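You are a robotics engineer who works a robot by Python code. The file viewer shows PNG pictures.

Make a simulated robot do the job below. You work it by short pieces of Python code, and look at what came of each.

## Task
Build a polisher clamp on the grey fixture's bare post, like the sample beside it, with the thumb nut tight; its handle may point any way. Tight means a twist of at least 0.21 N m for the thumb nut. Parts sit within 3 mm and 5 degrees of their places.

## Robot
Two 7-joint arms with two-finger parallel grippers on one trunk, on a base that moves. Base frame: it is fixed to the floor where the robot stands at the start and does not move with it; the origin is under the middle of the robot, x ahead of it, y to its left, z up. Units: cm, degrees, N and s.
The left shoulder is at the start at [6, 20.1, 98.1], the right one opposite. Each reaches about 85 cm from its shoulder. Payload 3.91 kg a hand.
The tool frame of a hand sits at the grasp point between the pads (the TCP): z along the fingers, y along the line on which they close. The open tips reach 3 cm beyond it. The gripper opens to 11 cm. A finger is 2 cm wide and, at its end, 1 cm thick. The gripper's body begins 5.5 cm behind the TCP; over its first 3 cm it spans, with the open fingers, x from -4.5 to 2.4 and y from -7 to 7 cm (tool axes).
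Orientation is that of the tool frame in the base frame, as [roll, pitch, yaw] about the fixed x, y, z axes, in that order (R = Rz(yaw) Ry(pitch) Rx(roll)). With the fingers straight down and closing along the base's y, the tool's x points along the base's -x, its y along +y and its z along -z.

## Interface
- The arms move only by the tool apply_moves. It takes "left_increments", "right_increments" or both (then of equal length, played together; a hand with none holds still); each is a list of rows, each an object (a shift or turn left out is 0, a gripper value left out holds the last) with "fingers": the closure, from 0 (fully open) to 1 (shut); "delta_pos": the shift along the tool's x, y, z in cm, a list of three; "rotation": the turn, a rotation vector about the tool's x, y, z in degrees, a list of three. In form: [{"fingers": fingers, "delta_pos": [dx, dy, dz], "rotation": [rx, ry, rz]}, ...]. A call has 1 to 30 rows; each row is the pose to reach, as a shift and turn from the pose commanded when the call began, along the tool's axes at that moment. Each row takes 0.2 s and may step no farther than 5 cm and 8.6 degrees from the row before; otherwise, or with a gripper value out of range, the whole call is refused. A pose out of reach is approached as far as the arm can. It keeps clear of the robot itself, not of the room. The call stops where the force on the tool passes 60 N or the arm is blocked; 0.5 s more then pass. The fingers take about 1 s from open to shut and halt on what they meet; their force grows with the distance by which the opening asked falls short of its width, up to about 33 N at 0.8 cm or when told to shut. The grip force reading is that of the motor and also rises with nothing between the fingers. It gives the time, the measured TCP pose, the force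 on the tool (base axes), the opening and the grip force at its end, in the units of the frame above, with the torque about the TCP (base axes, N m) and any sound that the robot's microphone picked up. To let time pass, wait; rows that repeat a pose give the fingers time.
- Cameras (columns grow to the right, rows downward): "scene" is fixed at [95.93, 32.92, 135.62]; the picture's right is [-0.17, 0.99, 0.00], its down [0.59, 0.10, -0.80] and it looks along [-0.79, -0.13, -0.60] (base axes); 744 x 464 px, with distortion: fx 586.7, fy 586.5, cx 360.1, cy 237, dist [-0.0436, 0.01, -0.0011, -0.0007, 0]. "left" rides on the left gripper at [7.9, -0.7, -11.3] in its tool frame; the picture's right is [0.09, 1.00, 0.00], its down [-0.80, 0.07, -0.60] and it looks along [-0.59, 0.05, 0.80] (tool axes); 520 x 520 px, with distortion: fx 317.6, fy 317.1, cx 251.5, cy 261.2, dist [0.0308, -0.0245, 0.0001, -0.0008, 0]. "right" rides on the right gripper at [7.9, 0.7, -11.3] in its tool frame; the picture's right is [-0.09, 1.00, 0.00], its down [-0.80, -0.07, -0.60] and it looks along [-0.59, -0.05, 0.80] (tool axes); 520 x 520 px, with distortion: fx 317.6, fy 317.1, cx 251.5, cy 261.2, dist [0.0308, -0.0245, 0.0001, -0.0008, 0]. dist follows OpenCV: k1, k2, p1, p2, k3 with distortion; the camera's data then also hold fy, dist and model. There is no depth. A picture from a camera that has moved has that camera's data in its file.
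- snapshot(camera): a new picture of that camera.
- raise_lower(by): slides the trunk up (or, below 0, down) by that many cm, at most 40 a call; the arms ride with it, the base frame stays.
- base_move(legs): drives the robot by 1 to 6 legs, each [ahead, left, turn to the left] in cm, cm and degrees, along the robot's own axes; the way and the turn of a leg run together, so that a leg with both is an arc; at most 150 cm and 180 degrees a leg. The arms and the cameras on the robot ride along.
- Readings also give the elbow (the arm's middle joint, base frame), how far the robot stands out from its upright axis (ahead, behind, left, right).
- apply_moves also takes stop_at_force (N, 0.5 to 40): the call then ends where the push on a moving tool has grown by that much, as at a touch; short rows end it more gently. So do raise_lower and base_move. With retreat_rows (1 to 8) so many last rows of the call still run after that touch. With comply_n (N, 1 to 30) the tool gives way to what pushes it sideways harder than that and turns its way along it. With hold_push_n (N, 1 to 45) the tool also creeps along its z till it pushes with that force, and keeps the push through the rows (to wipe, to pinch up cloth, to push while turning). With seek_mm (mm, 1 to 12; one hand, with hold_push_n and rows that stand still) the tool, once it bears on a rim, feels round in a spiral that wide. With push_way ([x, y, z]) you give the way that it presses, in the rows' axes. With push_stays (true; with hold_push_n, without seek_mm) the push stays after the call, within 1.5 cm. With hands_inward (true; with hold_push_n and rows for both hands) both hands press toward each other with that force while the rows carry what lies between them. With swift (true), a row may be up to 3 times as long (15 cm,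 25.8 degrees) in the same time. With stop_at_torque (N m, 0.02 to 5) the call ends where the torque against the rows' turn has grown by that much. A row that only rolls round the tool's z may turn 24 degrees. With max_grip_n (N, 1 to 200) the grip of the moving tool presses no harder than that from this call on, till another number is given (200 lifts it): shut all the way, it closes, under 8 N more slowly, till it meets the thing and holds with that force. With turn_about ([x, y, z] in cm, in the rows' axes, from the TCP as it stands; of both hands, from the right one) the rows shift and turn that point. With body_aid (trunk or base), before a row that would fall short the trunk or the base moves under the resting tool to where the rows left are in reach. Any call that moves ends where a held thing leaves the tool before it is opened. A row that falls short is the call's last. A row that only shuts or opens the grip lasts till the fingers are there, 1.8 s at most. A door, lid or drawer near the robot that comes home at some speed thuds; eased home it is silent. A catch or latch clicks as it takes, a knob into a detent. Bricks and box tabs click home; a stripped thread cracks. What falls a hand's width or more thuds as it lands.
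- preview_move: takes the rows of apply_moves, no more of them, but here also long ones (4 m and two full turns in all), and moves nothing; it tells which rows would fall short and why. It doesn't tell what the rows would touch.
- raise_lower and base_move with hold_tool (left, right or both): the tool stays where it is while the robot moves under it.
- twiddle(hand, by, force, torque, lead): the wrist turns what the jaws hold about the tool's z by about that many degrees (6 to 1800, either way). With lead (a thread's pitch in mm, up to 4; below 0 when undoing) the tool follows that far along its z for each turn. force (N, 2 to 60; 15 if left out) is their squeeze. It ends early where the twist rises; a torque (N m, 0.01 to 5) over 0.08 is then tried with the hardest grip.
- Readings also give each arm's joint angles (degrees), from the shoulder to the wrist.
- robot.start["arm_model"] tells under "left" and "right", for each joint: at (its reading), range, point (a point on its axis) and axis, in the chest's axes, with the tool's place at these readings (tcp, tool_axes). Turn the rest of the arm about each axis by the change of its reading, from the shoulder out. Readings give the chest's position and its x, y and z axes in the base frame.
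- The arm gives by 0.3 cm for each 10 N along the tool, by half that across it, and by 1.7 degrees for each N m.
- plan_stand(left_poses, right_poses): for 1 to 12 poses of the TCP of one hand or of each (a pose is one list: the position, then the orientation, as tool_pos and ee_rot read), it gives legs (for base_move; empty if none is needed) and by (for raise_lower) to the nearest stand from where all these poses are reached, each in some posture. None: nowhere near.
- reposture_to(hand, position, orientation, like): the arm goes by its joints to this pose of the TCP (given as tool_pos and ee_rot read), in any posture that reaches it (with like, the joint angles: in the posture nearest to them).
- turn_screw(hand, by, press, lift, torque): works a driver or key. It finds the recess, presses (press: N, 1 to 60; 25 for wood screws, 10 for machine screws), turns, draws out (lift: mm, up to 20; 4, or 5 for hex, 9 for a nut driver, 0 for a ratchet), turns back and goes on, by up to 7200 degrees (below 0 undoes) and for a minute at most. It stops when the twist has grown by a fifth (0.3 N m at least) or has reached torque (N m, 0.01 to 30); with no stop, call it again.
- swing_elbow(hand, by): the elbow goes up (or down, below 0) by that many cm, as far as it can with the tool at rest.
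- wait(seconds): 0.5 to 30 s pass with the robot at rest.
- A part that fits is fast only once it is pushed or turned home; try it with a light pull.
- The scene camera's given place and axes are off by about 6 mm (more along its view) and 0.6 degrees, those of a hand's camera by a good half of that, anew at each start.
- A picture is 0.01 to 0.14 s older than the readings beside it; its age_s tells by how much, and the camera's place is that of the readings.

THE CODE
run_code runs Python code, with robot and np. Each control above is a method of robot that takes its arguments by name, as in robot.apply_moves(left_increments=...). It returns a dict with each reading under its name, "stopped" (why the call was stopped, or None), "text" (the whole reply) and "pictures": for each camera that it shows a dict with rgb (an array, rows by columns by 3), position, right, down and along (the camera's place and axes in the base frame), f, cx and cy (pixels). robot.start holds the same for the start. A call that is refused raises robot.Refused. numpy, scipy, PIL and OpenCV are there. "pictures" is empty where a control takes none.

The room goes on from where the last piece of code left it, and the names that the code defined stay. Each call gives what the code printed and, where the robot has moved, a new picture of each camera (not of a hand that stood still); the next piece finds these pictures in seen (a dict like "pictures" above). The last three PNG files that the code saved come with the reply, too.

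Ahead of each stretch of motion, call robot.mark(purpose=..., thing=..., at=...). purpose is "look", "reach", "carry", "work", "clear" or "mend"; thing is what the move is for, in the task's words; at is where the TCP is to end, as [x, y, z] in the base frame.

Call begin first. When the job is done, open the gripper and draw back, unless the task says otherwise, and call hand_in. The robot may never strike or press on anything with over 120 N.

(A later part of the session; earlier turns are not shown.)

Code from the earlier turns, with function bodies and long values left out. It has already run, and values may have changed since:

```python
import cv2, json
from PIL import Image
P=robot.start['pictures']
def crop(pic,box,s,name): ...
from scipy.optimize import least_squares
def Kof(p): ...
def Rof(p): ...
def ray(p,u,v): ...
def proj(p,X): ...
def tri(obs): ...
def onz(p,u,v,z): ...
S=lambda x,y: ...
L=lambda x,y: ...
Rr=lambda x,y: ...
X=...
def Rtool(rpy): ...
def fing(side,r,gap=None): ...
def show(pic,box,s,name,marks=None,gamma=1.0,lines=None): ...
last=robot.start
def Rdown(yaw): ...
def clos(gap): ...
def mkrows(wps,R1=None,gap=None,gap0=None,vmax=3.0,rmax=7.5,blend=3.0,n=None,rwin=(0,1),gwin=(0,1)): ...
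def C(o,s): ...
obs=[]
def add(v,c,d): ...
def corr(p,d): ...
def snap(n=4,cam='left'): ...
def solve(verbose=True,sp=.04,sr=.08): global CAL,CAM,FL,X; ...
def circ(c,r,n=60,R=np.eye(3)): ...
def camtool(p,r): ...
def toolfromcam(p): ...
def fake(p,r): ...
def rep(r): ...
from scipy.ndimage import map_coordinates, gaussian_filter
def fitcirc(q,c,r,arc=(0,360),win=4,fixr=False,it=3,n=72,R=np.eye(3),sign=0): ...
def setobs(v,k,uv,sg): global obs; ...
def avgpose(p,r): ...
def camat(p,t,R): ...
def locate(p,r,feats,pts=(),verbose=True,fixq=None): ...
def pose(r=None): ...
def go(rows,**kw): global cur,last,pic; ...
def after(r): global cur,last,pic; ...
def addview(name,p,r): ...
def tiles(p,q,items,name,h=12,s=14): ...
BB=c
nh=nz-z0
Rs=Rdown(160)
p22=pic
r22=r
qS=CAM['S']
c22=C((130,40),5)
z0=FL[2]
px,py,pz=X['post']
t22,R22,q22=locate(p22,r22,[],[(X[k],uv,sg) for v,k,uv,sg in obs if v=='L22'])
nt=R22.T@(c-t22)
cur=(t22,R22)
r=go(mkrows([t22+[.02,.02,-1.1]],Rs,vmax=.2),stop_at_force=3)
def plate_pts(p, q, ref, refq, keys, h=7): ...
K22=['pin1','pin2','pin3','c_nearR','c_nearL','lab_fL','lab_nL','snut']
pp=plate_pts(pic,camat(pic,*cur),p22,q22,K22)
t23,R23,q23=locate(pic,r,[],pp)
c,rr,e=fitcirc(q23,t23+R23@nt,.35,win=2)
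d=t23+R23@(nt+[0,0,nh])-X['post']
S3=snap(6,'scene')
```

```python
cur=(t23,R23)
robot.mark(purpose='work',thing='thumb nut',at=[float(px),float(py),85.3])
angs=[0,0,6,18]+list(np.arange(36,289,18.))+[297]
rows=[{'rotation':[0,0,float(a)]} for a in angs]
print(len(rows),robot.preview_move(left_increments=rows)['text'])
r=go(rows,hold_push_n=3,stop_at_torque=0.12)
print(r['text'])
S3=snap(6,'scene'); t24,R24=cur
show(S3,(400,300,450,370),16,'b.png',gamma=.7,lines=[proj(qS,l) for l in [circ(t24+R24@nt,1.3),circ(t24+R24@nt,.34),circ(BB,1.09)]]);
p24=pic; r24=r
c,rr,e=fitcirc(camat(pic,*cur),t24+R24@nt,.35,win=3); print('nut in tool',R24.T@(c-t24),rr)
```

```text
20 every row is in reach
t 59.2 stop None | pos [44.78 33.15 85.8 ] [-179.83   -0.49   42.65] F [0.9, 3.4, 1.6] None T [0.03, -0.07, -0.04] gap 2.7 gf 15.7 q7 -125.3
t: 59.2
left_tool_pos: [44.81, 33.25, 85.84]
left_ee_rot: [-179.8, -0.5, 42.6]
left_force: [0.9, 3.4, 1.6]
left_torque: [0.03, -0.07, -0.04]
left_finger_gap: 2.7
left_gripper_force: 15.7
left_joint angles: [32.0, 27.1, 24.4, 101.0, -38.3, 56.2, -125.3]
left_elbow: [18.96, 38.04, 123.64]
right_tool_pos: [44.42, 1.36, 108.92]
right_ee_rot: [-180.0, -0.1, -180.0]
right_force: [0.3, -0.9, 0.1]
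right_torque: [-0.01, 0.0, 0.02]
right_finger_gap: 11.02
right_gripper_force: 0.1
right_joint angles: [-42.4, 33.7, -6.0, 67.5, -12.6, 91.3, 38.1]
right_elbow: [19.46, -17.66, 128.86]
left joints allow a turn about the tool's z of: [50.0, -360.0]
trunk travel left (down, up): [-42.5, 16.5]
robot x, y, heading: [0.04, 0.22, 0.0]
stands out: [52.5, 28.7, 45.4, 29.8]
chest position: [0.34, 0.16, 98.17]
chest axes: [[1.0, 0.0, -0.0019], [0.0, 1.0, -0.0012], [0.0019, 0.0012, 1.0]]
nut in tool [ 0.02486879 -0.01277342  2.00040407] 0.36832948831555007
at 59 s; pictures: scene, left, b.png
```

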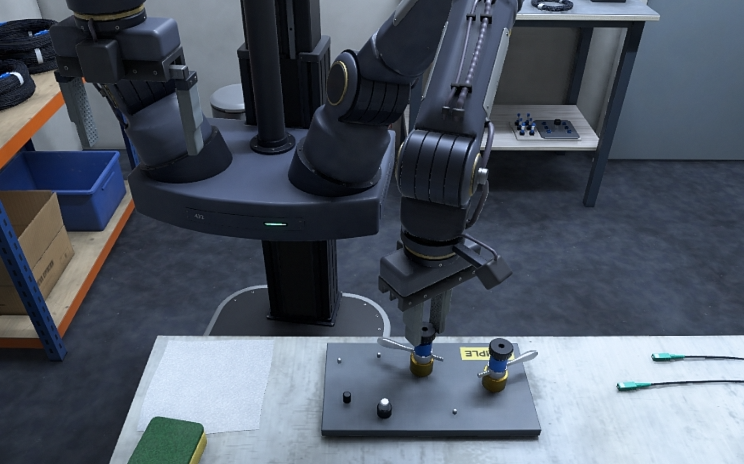

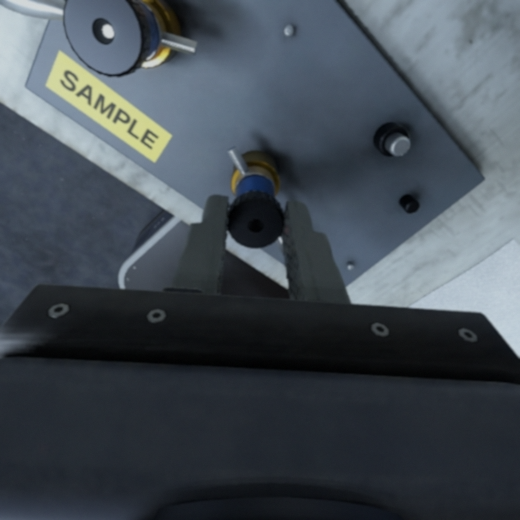

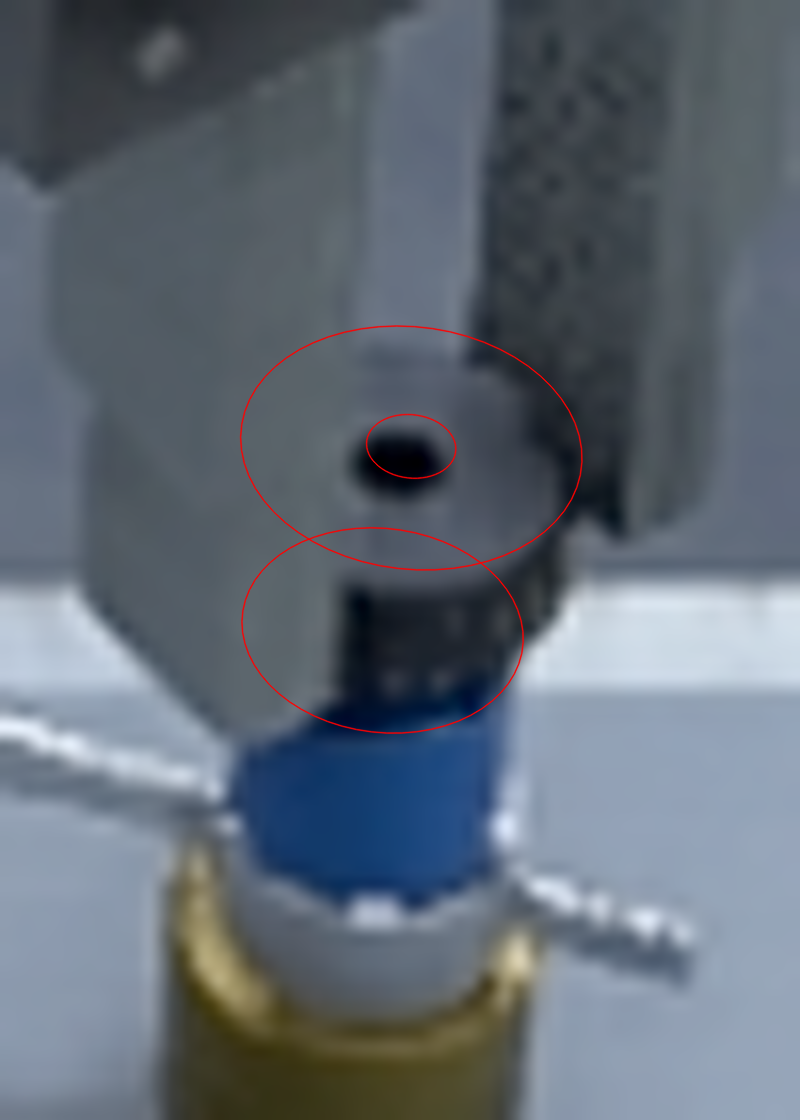

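```python
K22=['pin2','pin3','c_farR','c_nearL','lab_fL','lab_nL','lab_nR']
q24=camat(p24,t24,R24)
tiles(p24,q24,[(X[k],.04) for k in K22],'a.png',h=9,s=11)
def nutz(S,zguess):
    q=dict(qS); q['rgb']=S['rgb']
    c,rr,e=fitcirc(q,[px,py,zguess],.34,win=2.2); u=proj(q,c)[0]
    f=lambda x:proj(q,[px,x[0],x[1]])[0]-u
    return least_squares(f,[py,zguess]).x,u
qS=CAM['S']
print(nutz(S3,83.6))
q=dict(qS); q['rgb']=S3['rgb']; c,rr,e=fitcirc(q,X['snut'],.34,win=2); print('sample',c,X['snut'])
```

```text
[51.08 37.6  76.9 ] [287.88  33.04] origin (278, 24)
[45.4  22.4  76.88] [350.28 266.1 ] origin (341, 257)
[55.94 22.31 76.34] [483.69 178.7 ] origin (474, 169)
[38.27 45.65 76.3 ] [27.71 88.33] origin (18, 79)
[41.47 45.3  76.34] [60.96 49.61] origin (51, 40)
[39.22 44.92 76.34] [47.17 86.55] origin (38, 77)
[40.31 37.97 76.35] [155.7  162.75] origin (146, 153)
(array([33.08661838, 83.52062137]), array([424.37351172, 328.57761583]))
sample [45.79161189 42.36595158 83.18775776] [45.78782478 42.36035471 83.18775776]
at 59 s; pictures: a.png
```

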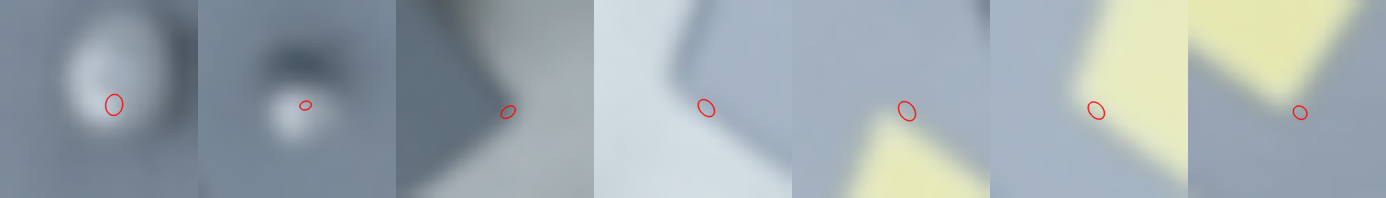

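```python
robot.mark(purpose='work',thing='thumb nut',at=[float(px),float(py),85.3])
r=robot.twiddle(hand='left',by=1800,force=15,torque=0.3,lead=1.0)
after(r); print(r['text'])
S3=snap(6,'scene'); print(nutz(S3,83.25))
show(S3,(370,300,550,410),7,'b.png',gamma=.7);
```

```text
t 125.8 stop None | pos [44.73 33.16 85.37] [-179.45    0.28   12.29] F [-0.4, -0.4, 0.2] [-0.04, -0.02, 0.0] T [0.01, 0.01, -0.03] gap 4.2 gf 0.0 q7 -156.7
   > fingers rolled: 1110.0
   > strokes: 7
t: 125.8
left_tool_pos: [44.84, 33.18, 85.41]
left_ee_rot: [-179.5, 0.3, 12.3]
left_force: [-0.4, -0.4, 0.2]
left_mean force: [-0.04, -0.02, 0.0]
left_torque: [0.01, 0.01, -0.03]
left_finger_gap: 4.2
left_gripper_force: 0.0
left_joint angles: [29.9, 27.3, 21.6, 100.6, -36.9, 56.0, -156.7]
left_elbow: [19.38, 37.6, 123.64]
right_tool_pos: [44.41, 1.34, 108.93]
right_ee_rot: [-180.0, -0.1, -180.0]
right_force: [-0.9, 0.8, 0.0]
right_mean force: [-0.09, 0.0, 0.07]
right_torque: [-0.02, 0.04, 0.02]
right_finger_gap: 11.02
right_gripper_force: 0.0
right_joint angles: [-42.4, 33.7, -6.0, 67.5, -12.6, 91.3, 38.2]
right_elbow: [19.46, -17.66, 128.86]
trunk travel left (down, up): [-42.5, 16.5]
robot x, y, heading: [0.04, 0.22, 0.0]
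stands out: [55.0, 28.7, 44.8, 29.8]
chest position: [0.33, 0.13, 98.17]
chest axes: [[1.0, 0.0, -0.0019], [0.0, 1.0, -0.0009], [0.0019, 0.0009, 1.0]]
fingers rolled: 1110.0
strokes: 7
(array([33.07524121, 83.21475642]), array([424.12219412, 330.33058545]))
at 126 s; pictures: scene, left, b.png
```

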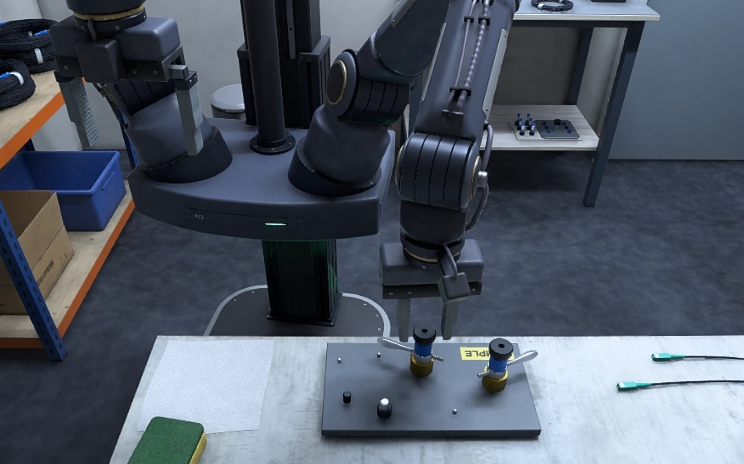

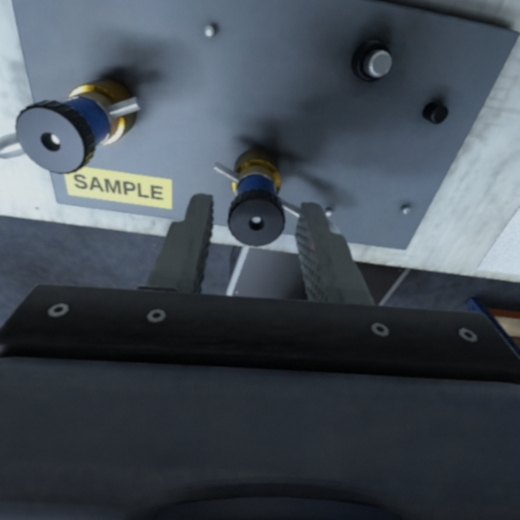

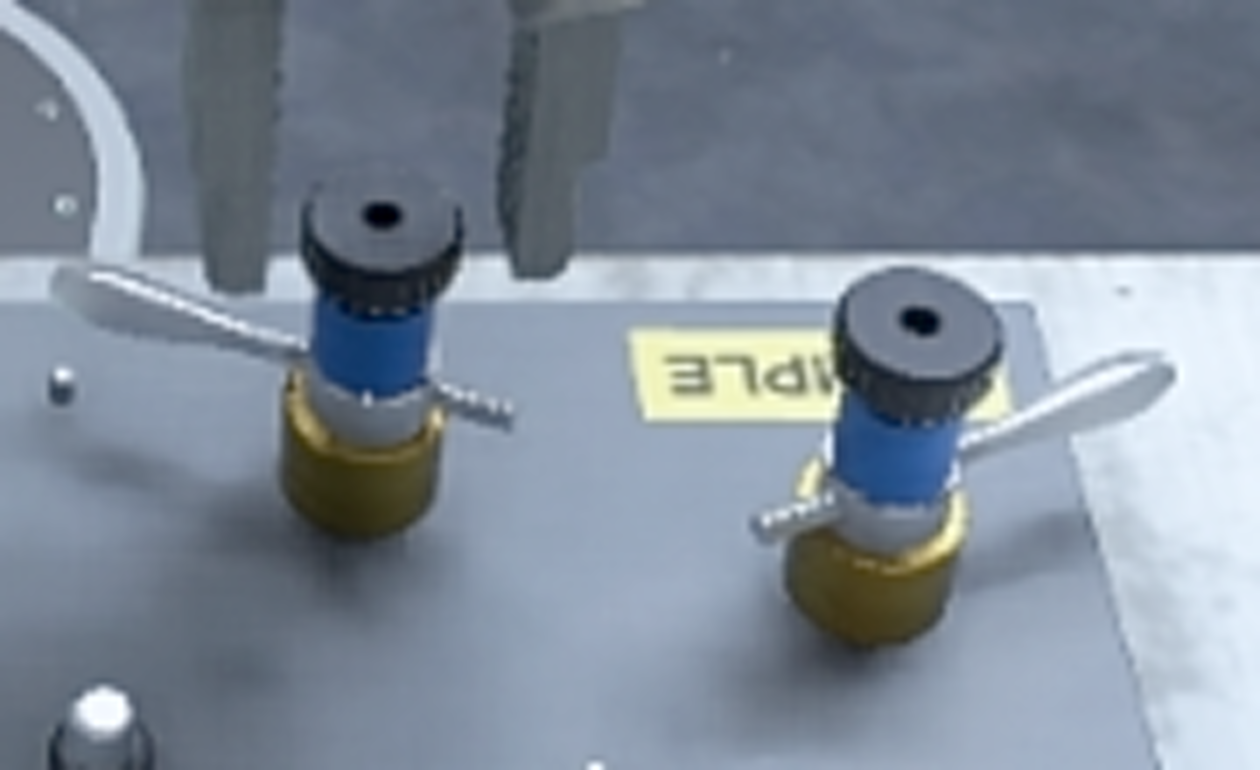

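```python
print({k:v for k,v in r.items() if not k.startswith(('left_','right_')) and k not in('text','pictures')})
robot.mark(purpose='work',thing='thumb nut',at=[float(px),float(py),85.3])
r=robot.twiddle(hand='left',by=540,force=15,torque=0.3,lead=1.0)
after(r); print({k:v for k,v in r.items() if not k.startswith(('left_','right_')) and k not in('text','pictures')})
S3=snap(6,'scene'); print(nutz(S3,83.2))
show(S3,(370,300,550,410),7,'b.png',gamma=.7);
```

```text
{'stopped': None, 't': 125.8, 'trunk travel left (down, up)': [-42.5, 16.5], 'robot x, y, heading': [0.04, 0.22, 0.0], 'stands out': [55.0, 28.7, 44.8, 29.8], 'chest position': [0.33, 0.13, 98.17], 'chest axes': [[1.0, 0.0, -0.0019], [0.0, 1.0, -0.0009], [0.0019, 0.0009, 1.0]], 'fingers rolled': 1110.0, 'strokes': 7}
t 164.7 stop None | pos [44.78 33.21 85.34] [-1.7945e+02  1.5000e-01  1.2900e+01] F [0.1, -0.6, 0.1] [0.29, -0.52, 0.15] T [0.01, 0.04, 0.0] gap 4.19 gf 0.0 q7 -156.4
   > fingers rolled: 540.0
   > strokes: 4
{'stopped': None, 't': 164.7, 'trunk travel left (down, up)': [-42.5, 16.5], 'robot x, y, heading': [0.04, 0.22, 0.0], 'stands out': [55.0, 28.7, 44.6, 29.8], 'chest position': [0.33, 0.13, 98.17], 'chest axes': [[1.0, 0.0, -0.0019], [0.0, 1.0, -0.0009], [0.0019, 0.0009, 1.0]], 'fingers rolled': 540.0, 'strokes': 4}
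(array([33.08791084, 83.19296124]), array([424.21398335, 330.4673568 ]))
at 165 s; pictures: scene, b.png
```

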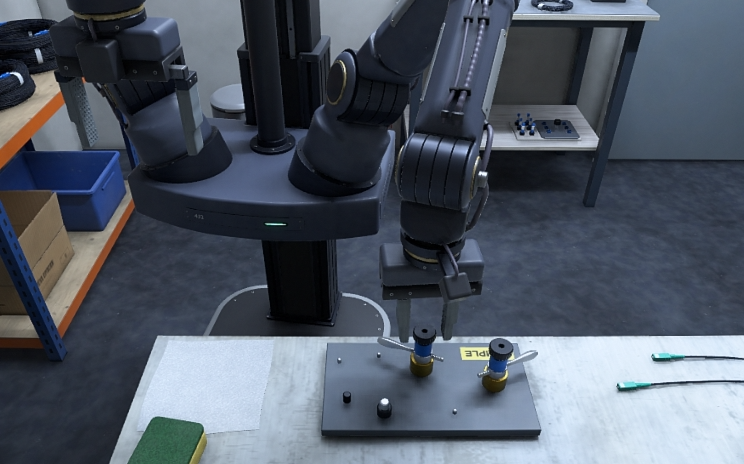

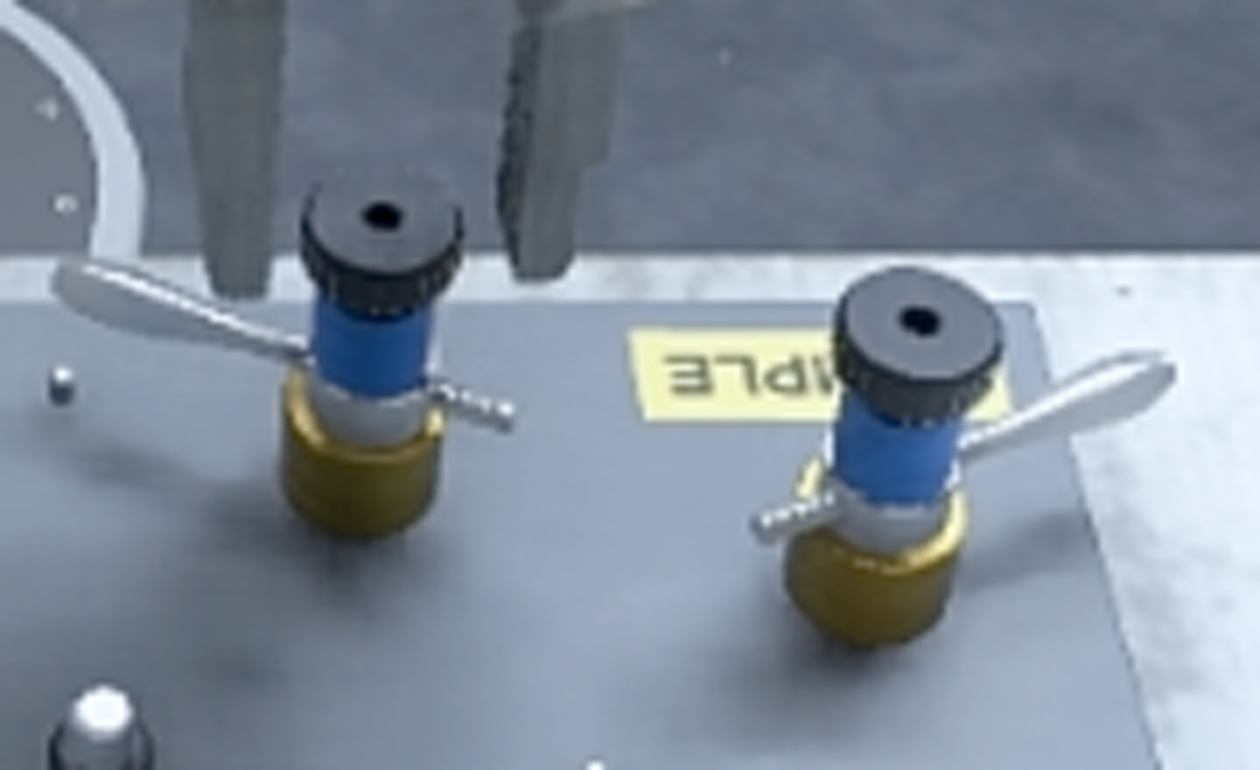

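```python
p25=pic; r25=last; t25,R25=cur; q25=camat(p25,t25,R25)
NT=np.array([px,py,83.19])
c,rr,e=fitcirc(q25,NT,1.3,win=5); c2,r2,e2=fitcirc(q25,c,.35,win=2)
print(R25.T@(c-t25),rr,e,R25.T@(c2-t25),r2)
a=show(p25,(200,135,320,260),6,None,gamma=.6,lines=[proj(q25,circ(c,rr))]); b=show(p25,(10,65,130,190),6,None,gamma=.6)
Image.fromarray(np.hstack([a,b])).save('a.png')
```

```text
[0.06921877 0.03289602 2.14870951] 1.3912865981205664 0.07896713098379309 [1.00509168e-03 4.08767236e-02 2.14881633e+00] 0.3743017176877709
at 165 s; pictures: a.png
```

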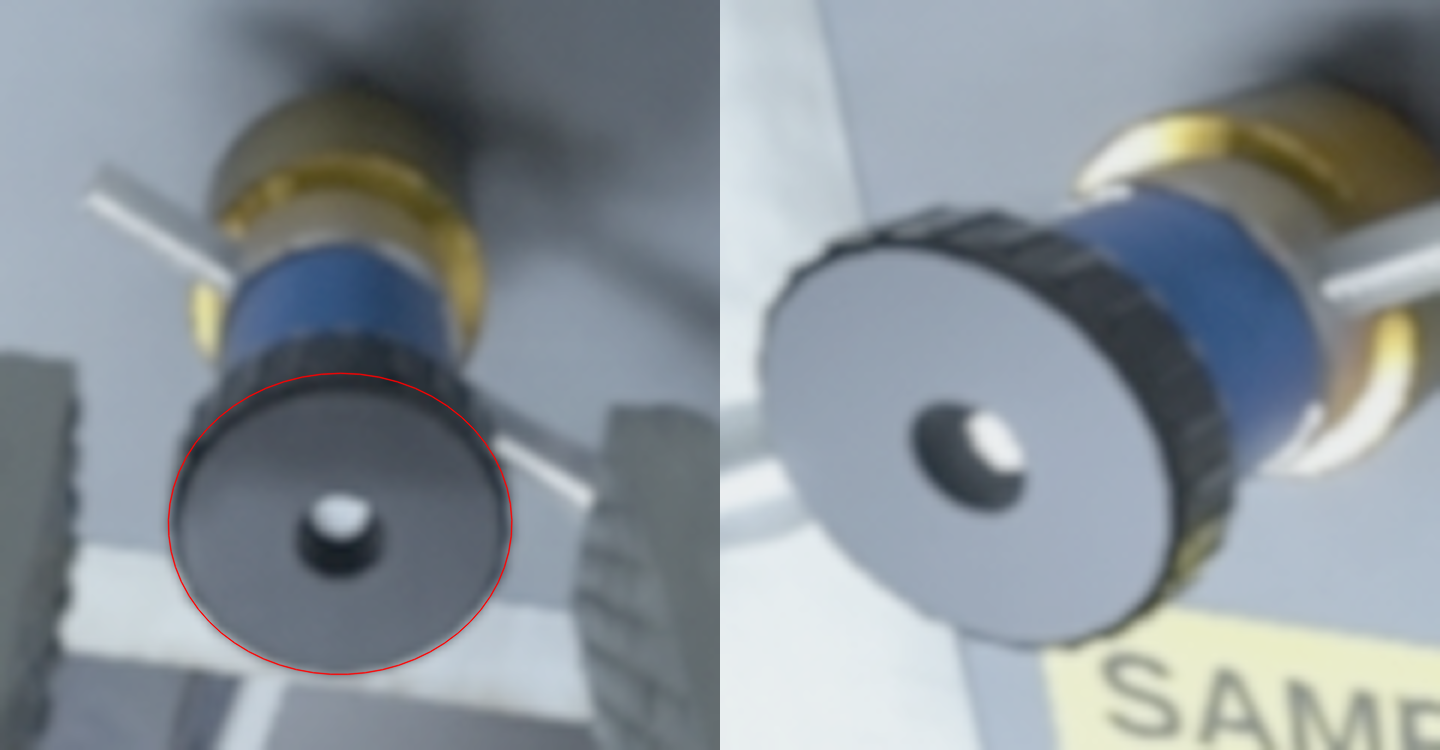

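```python
nut_w=t25+R25@np.array([.01,.04,2.15])
yaw=np.degrees(np.arctan2(-R25[1,0],-R25[0,0])); print(yaw)
Rt=Rdown(yaw+80)
robot.mark(purpose='work',thing='thumb nut',at=[float(px),float(py),85.0])
r=go(mkrows([nut_w+[0,0,1.8]],Rt,gap=3.6,rmax=8))
q=camat(pic,*cur); c2,r2,e2=fitcirc(q,cur[0]+cur[1]@[0,0,1.8],.36,win=4); off=cur[1].T@(c2-cur[0]); print('nut in tool',off,r2)
dp=[float(.8*off[0]),float(.8*off[1]),0] if np.hypot(*off[:2])>.05 else [0,0,0]
r=go([{'delta_pos':dp,'fingers':clos(3.2)},{'delta_pos':dp,'fingers':1.0},{'delta_pos':dp,'fingers':1.0},{'delta_pos':dp,'fingers':1.0},{'delta_pos':dp,'fingers':1.0}],max_grip_n=200)
pA=pic
```

```text
-167.09935078579883
t 168.9 stop None | pos [44.75 32.99 85.04] [ 1.7983e+02 -1.4000e-01  9.3380e+01] F [0.7, 0.3, 0.1] None T [-0.02, -0.01, 0.0] gap 3.57 gf 0.1 q7 -82.2
nut in tool [ 1.08969711e-01 -1.95209540e-04  1.80027341e+00] 0.333049128036046
t 170.3 stop None | pos [44.81 33.05 85.04] [-1.7996e+02 -5.0000e-02  9.3340e+01] F [-1.8, -1.5, 1.1] [-0.03, -1.72, 0.14] T [-0.01, 0.08, 0.01] gap 2.7 gf 32.7 q7 -82.5
at 170 s; pictures: scene, left
```

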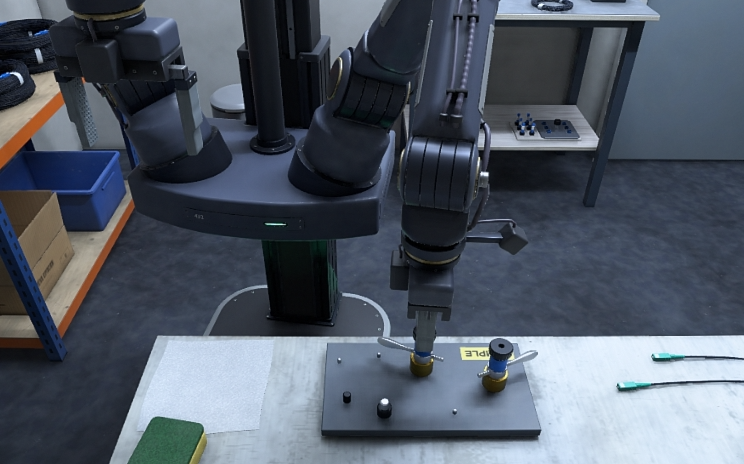

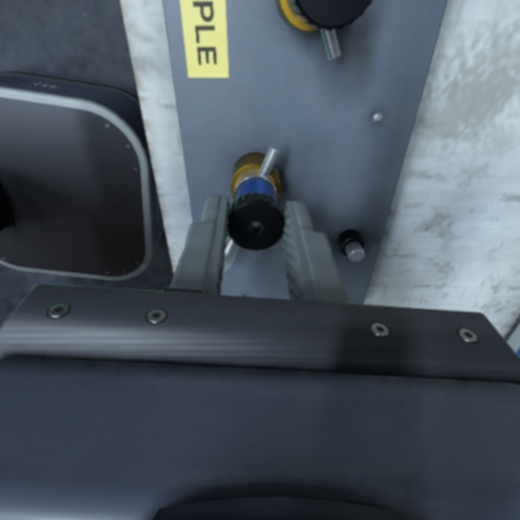

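```python
rows=[{'rotation':[0,0,2.5*k]} for k in range(1,31)]
r=go(rows,stop_at_torque=0.27)
print({k:v for k,v in r.items() if not k.startswith(('right_')) and k not in('text','pictures')})
a=show(pA,(215,170,300,260),8,None,gamma=.5); b=show(pic,(215,170,300,260),8,None,gamma=.5)
Image.fromarray(np.hstack([a,b])).save('a.png')
```

```text
t 173.0 stop stopped in row 9 (left hand): the torque grew by the amount asked; the commanded pose is now the measured one | pos [44.88 33.23 85.12] [-1.7985e+02 -2.0000e-02  7.3660e+01] F [-1.7, 2.1, 0.7] None T [0.01, -0.03, -0.16] gap 2.62 gf 32.8 q7 -100.7
   > stopped in row 9 (left hand): the torque grew by the amount asked; the commanded pose is now the measured one
{'stopped': 'stopped in row 9 (left hand): the torque grew by the amount asked; the commanded pose is now the measured one', 't': 173.0, 'left_tool_pos': [44.9, 33.25, 85.28], 'left_ee_rot': [-179.9, 0.0, 73.6], 'left_force': [-1.7, 2.1, 0.7], 'left_torque': [0.01, -0.03, -0.16], 'left_finger_gap': 2.62, 'left_gripper_force': 32.8, 'left_joint angles': [20.7, 26.5, 8.9, 100.7, -30.3, 52.6, -100.7], 'left_elbow': [20.11, 35.51, 124.61], "left joints allow a turn about the tool's z of": [80.0, -340.0], 'trunk travel left (down, up)': [-42.5, 16.5], 'robot x, y, heading': [0.04, 0.22, 0.0], 'stands out': [50.9, 28.7, 43.4, 29.8], 'chest position': [0.33, 0.14, 98.17], 'chest axes': [[1.0, 0.0, -0.0018], [0.0, 1.0, -0.001], [0.0018, 0.001, 1.0]], 'stopped in row 9 (left hand)': 'the torque grew by the amount asked; the commanded pose is now the measured one'}
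at 173 s; pictures: scene, left, a.png
```

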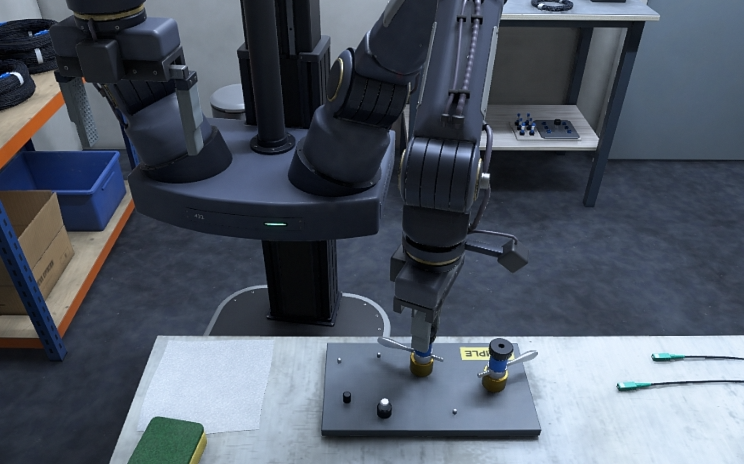

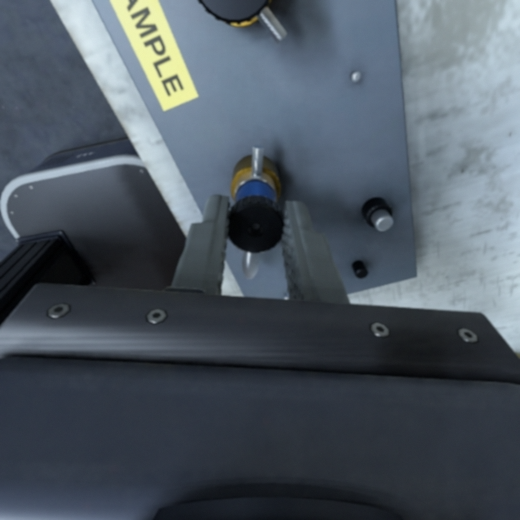

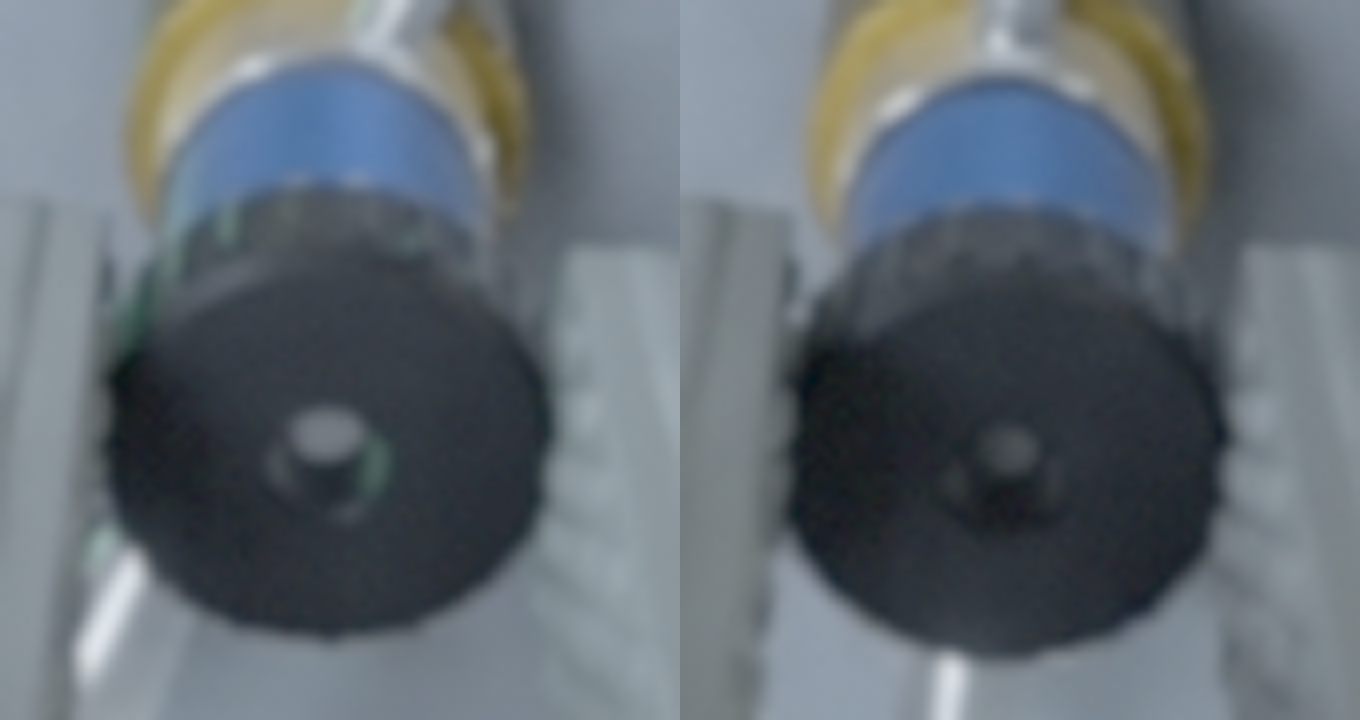

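```python
rows=[{'rotation':[0,0,float(a)]} for a in (1.5,3,4.5,6,7,7.5,7.5,7.5)]
r=go(rows)
print({k:v for k,v in r.items() if k.startswith('left_')})
a=show(pic,(215,170,300,260),8,'a.png',gamma=.5)
```

```text
t 175.3 stop None | pos [44.79 33.22 85.1 ] [1.7993e+02 1.0000e-01 6.6730e+01] F [0.0, 3.6, 0.2] [0.12, 0.53, 0.21] T [-0.05, -0.14, 0.11] gap 2.62 gf 33.0 q7 -107.2
{'left_tool_pos': [44.92, 33.28, 85.28], 'left_ee_rot': [179.9, 0.1, 66.7], 'left_force': [0.0, 3.6, 0.2], 'left_mean force': [0.12, 0.53, 0.21], 'left_torque': [-0.05, -0.14, 0.11], 'left_finger_gap': 2.62, 'left_gripper_force': 33.0, 'left_joint angles': [21.9, 26.4, 10.3, 100.8, -30.9, 52.5, -107.2], 'left_elbow': [20.03, 35.74, 124.47]}
at 175 s; pictures: scene, left, a.png
```

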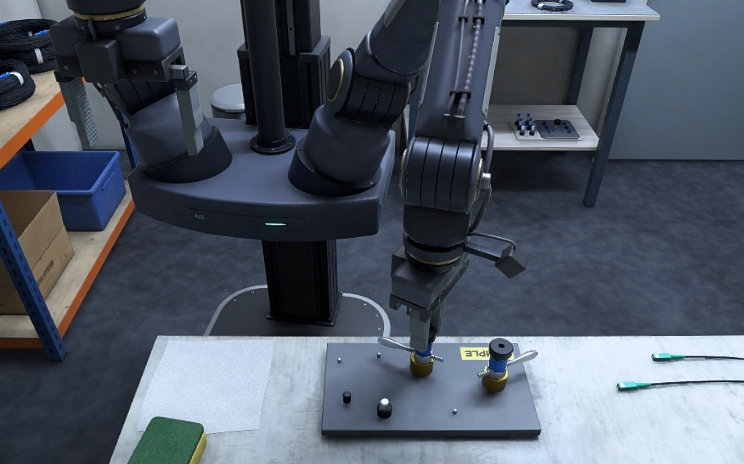

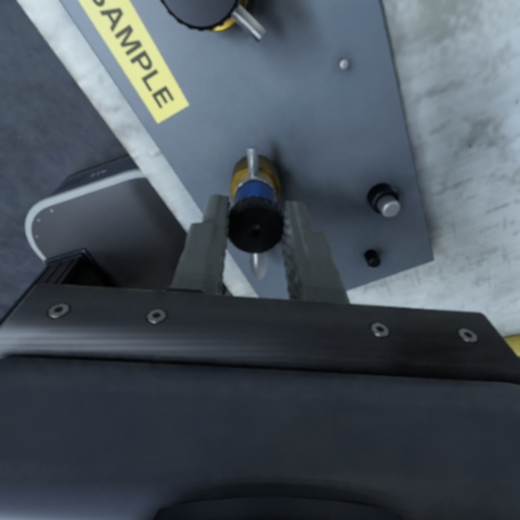

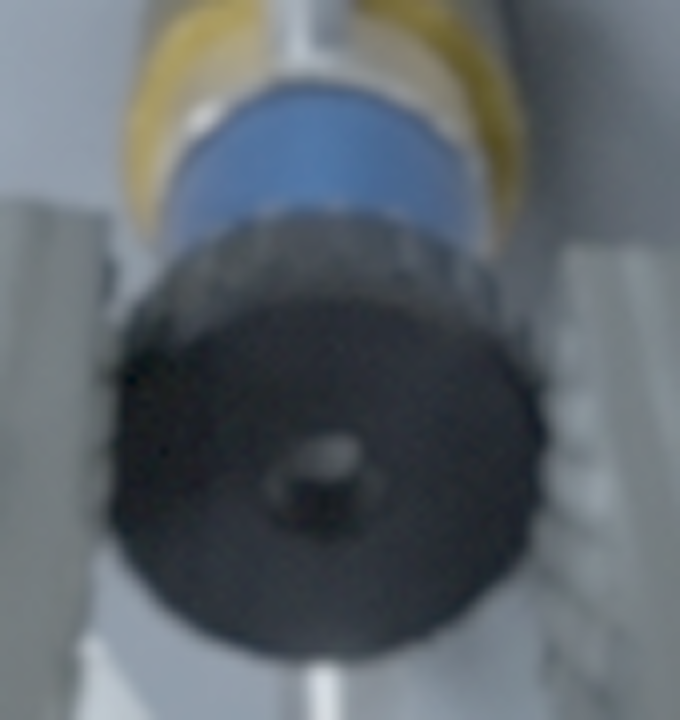

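```python
pB=snap(10); t26,R26=cur
def unwrap(p,z,r0,name=None):
    q=camat(p,np.zeros(3),np.eye(3))
    c,rr,e=fitcirc(q,[0.0,0,z],1.36,win=5,arc=(100,260),fixr=True)
    th=np.radians(np.arange(-180,180,.5)); 
    # top rim ring and the side wall facing the camera
    rows=[]
    g=(255*(p['rgb']/255.)**.5)
    for rad in np.arange(1.15,1.55,.01):
        u=proj(q,c+np.stack([rad*np.cos(th),rad*np.sin(th),0*th],1)); rows.append(np.stack([map_coordinates(g[...,k],[u[:,1],u[:,0]],order=3) for k in range(3)],-1))
    for dz in np.arange(0,1.2,.02):
        u=proj(q,c+np.stack([1.37*np.cos(th),1.37*np.sin(th),0*th+dz],1)); rows.append(np.stack([map_coordinates(g[...,k],[u[:,1],u[:,0]],order=3) for k in range(3)],-1))
    im=np.clip((np.array(rows)-40)*1.8,0,255).astype(np.uint8); print(c)
    return cv2.resize(np.roll(im,180,1),None,fx=2,fy=3,interpolation=cv2.INTER_CUBIC)
Image.fromarray(np.vstack([unwrap(pA,1.85,1.36),unwrap(pB,1.85,1.36),unwrap(p22,2.0,1.36)])).save('a.png')
```

```text
[5.84321435e-02 1.17130843e-03 1.85000000e+00]
[-0.12561393 -0.02084485  1.85      ]
[ 0.05187691 -0.06086442  2.        ]
at 175 s; pictures: a.png
```

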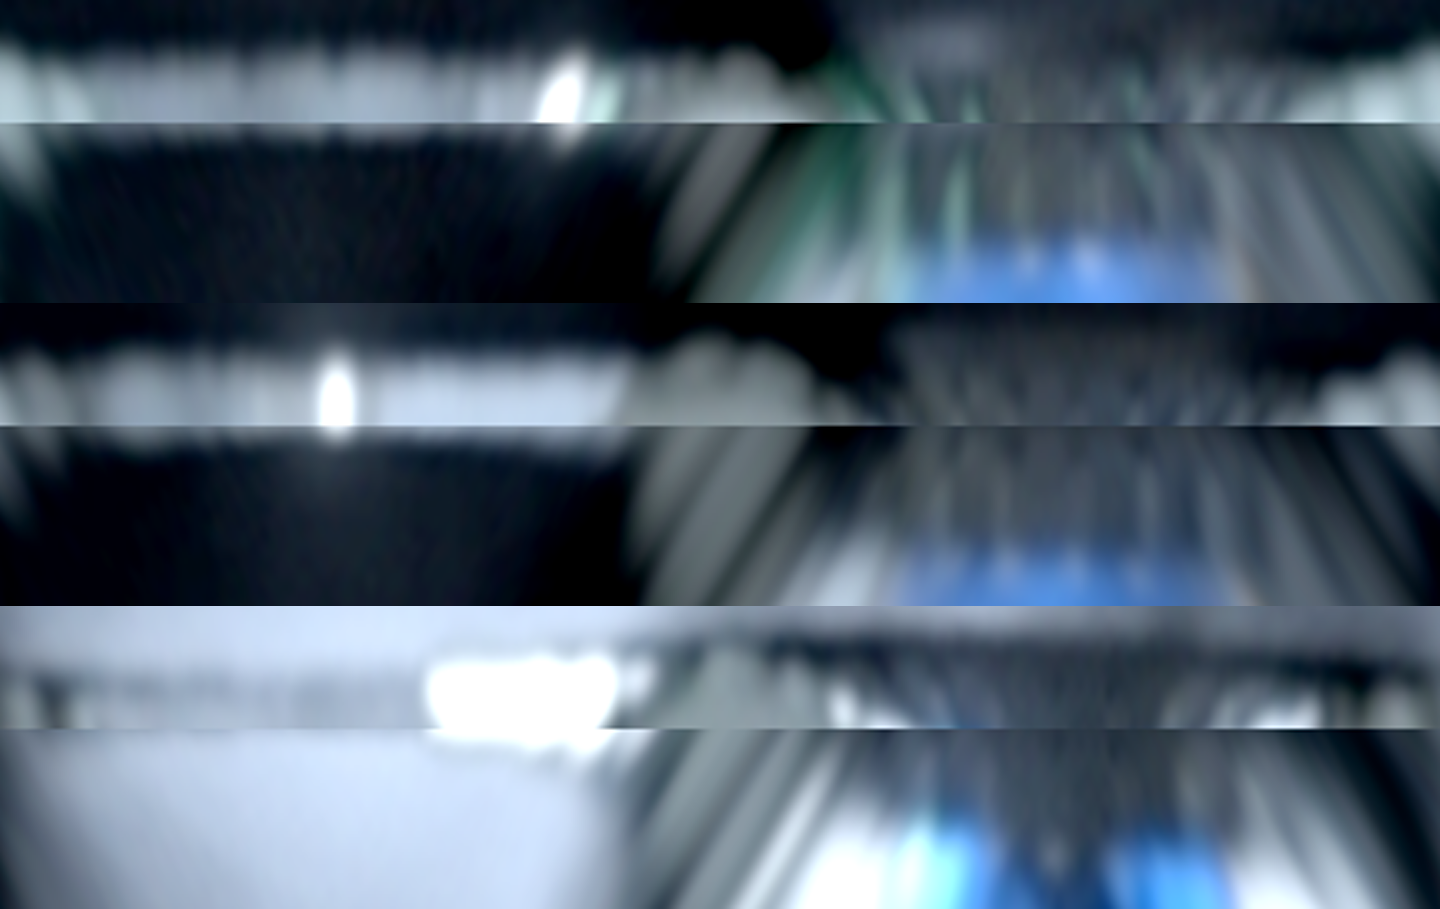

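```python
for i in range(5):
    w=robot.wait(seconds=0.5); print(w['t'],w['left_torque'],w['left_force'],w.get('left_mean force'),w['left_finger_gap'],w['left_ee_rot'])
print(w.keys())
```

```text
175.8 [0.09, 0.07, 0.05] [1.2, 2.8, -0.9] [-0.33, 3.11, 0.36] 2.62 [179.9, 0.0, 66.7]
176.3 [0.09, 0.09, 0.03] [-1.7, 4.1, -0.2] [-0.35, 3.31, 0.2] 2.62 [179.9, 0.0, 66.6]
176.8 [0.09, -0.04, 0.11] [-1.6, 4.0, 1.1] [-0.37, 3.24, 0.69] 2.62 [179.9, 0.0, 66.6]
177.3 [-0.03, -0.15, 0.15] [-1.0, 4.1, 0.6] [-0.44, 3.79, 0.1] 2.62 [179.9, 0.0, 66.6]
177.9 [-0.08, -0.15, 0.06] [-0.6, 3.6, -0.5] [-0.53, 3.37, 0.5] 2.62 [180.0, 0.0, 66.6]
dict_keys(['stopped', 'text', 't', 'left_tool_pos', 'left_ee_rot', 'left_force', 'left_mean force', 'left_torque', 'left_finger_gap', 'left_gripper_force', 'left_joint angles', 'left_elbow', 'right_tool_pos', 'right_ee_rot', 'right_force', 'right_mean force', 'right_torque', 'right_finger_gap', 'right_gripper_force', 'right_joint angles', 'right_elbow', 'trunk travel left (down, up)', 'robot x, y, heading', 'stands out', 'chest position', 'chest axes', 'pictures'])
at 178 s; pictures: scene
```

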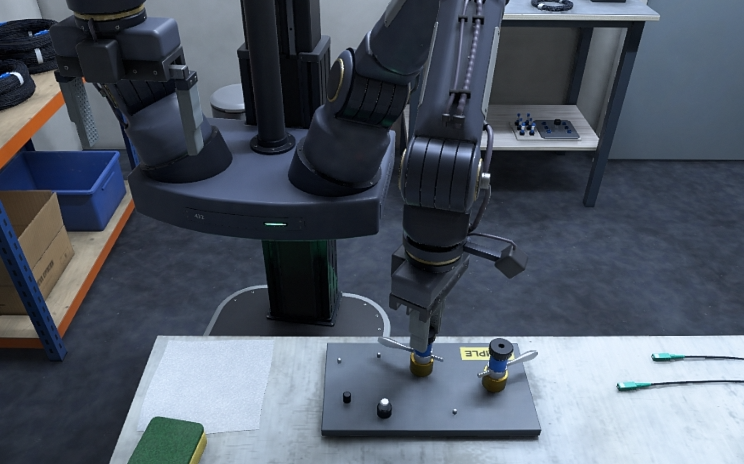

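```python
robot.mark(purpose='work',thing='thumb nut',at=[float(px),float(py),85.0])
rows=[{'rotation':[0,0,2.0*k]} for k in range(1,29)]
r=go(rows,stop_at_torque=0.30)
print({k:v for k,v in r.items() if k.startswith('left_')})
pC=snap(10)
Image.fromarray(np.vstack([unwrap(pA,1.85,1.36),unwrap(pB,1.85,1.36),unwrap(pC,1.85,1.36)])).save('a.png')
```

```text
t 184.6 stop stopped in row 25 (left hand): the torque grew by the amount asked; the commanded pose is now the measured one | pos [44.83 33.07 85.06] [1.7994e+02 6.0000e-02 1.9070e+01] F [-0.4, -3.0, 0.2] None T [0.05, -0.03, -0.09] gap 2.63 gf 32.9 q7 -151.1
   > stopped in row 25 (left hand): the torque grew by the amount asked; the commanded pose is now the measured one
{'left_tool_pos': [44.98, 33.12, 85.19], 'left_ee_rot': [179.9, 0.1, 19.1], 'left_force': [-0.4, -3.0, 0.2], 'left_torque': [0.05, -0.03, -0.09], 'left_finger_gap': 2.63, 'left_gripper_force': 32.9, 'left_joint angles': [28.8, 27.3, 19.5, 100.8, -35.7, 54.4, -151.1], 'left_elbow': [19.79, 37.17, 124.03]}
[5.84321435e-02 1.17130843e-03 1.85000000e+00]
[-0.12561393 -0.02084485  1.85      ]
[-4.37520707e-02 -2.33406778e-04  1.85000000e+00]
at 185 s; pictures: scene, left, a.png
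```

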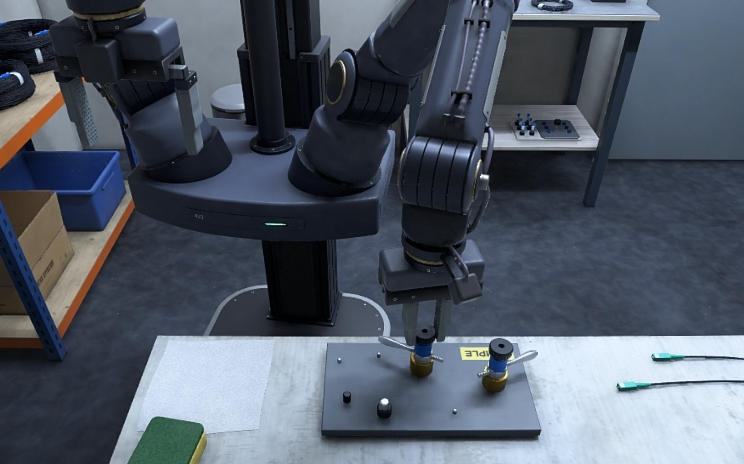

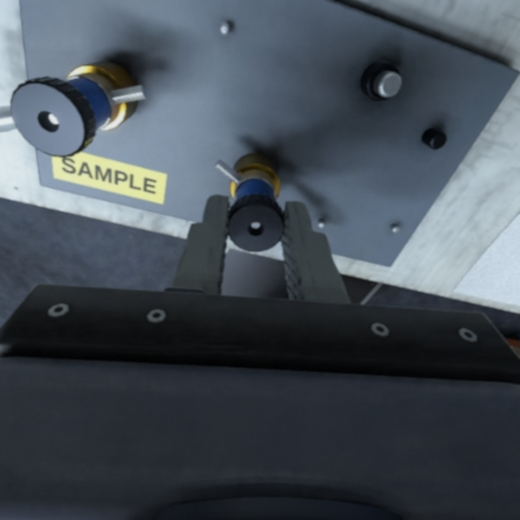

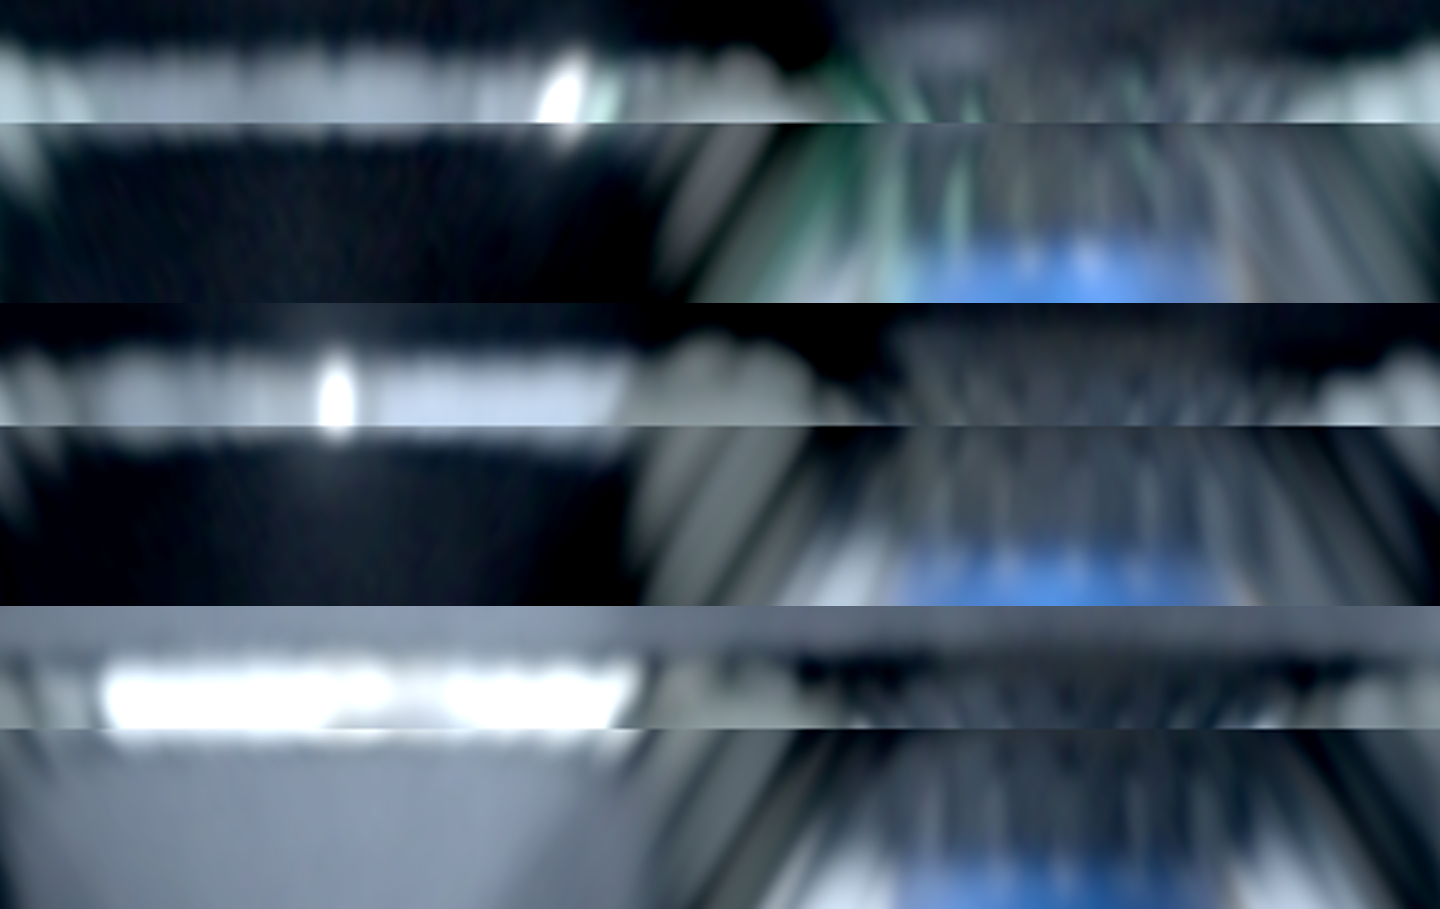

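```python
c0=cur[0].copy()
robot.mark(purpose='clear',thing='thumb nut',at=[float(c0[0]-2),float(c0[1]),100.0])
r=go([{'fingers':clos(4.5)}])
p27=pic; r27=r; cur27=cur
r=go(mkrows([[c0[0],c0[1],91],[c0[0]-2,c0[1],100]],None,gap=11,vmax=3.0,blend=3,gwin=(.3,1)))
S4=snap(8,'scene'); print(nutz(S4,83.2))
q=dict(qS); q['rgb']=S4['rgb']; c,rr,e=fitcirc(q,X['snut'],.34,win=2); print('sample',c,X['snut'])
arc=list(range(52,60))+list(range(0,8))
ls=[]
for x,y in((px,py),X['snut'][:2]):
    ls+=[circ([x,y,z0],1.48)[arc],circ([x,y,z0+2.17],1.48)[arc],circ([x,y,z0+3.37],1.1)[arc],circ([x,y,83.19],1.33)[arc],circ([x,y,82.19],1.38)[arc]]
show(S4,(370,310,550,410),8,'a.png',gamma=.7,lines=[proj(qS,l) for l in ls]);
d=np.abs(S4['rgb'].astype(int)-P['scene']['rgb'].astype(int)).max(2)
Image.fromarray(cv2.resize(np.clip(d*3,0,255).astype(np.uint8)[290:,80:],None,fx=2,fy=2)).save('b.png')
show(p27,(0,40,330,270),4,'c.png',gamma=.65);
```

```text
t 185.4 stop None | pos [44.76 33.23 85.04] [179.92   0.2   19.13] F [0.1, -0.7, -0.2] [0.27, -1.24, -0.16] T [0.0, -0.01, -0.02] gap 4.57 gf 0.0 q7 -151.2
t 187.5 stop None | pos [42.82 32.88 99.83] [1.7967e+02 1.0000e-02 1.9210e+01] F [0.9, 0.4, 0.5] None T [0.03, 0.02, 0.0] gap 10.99 gf 0.0 q7 -157.9
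(array([33.0864298 , 83.19217721]), array([424.20153049, 330.47052179]))
sample [45.79060661 42.36517135 83.18775776] [45.78782478 42.36035471 83.18775776]
at 187 s; pictures: scene, left, a.png, b.png, c.png
```

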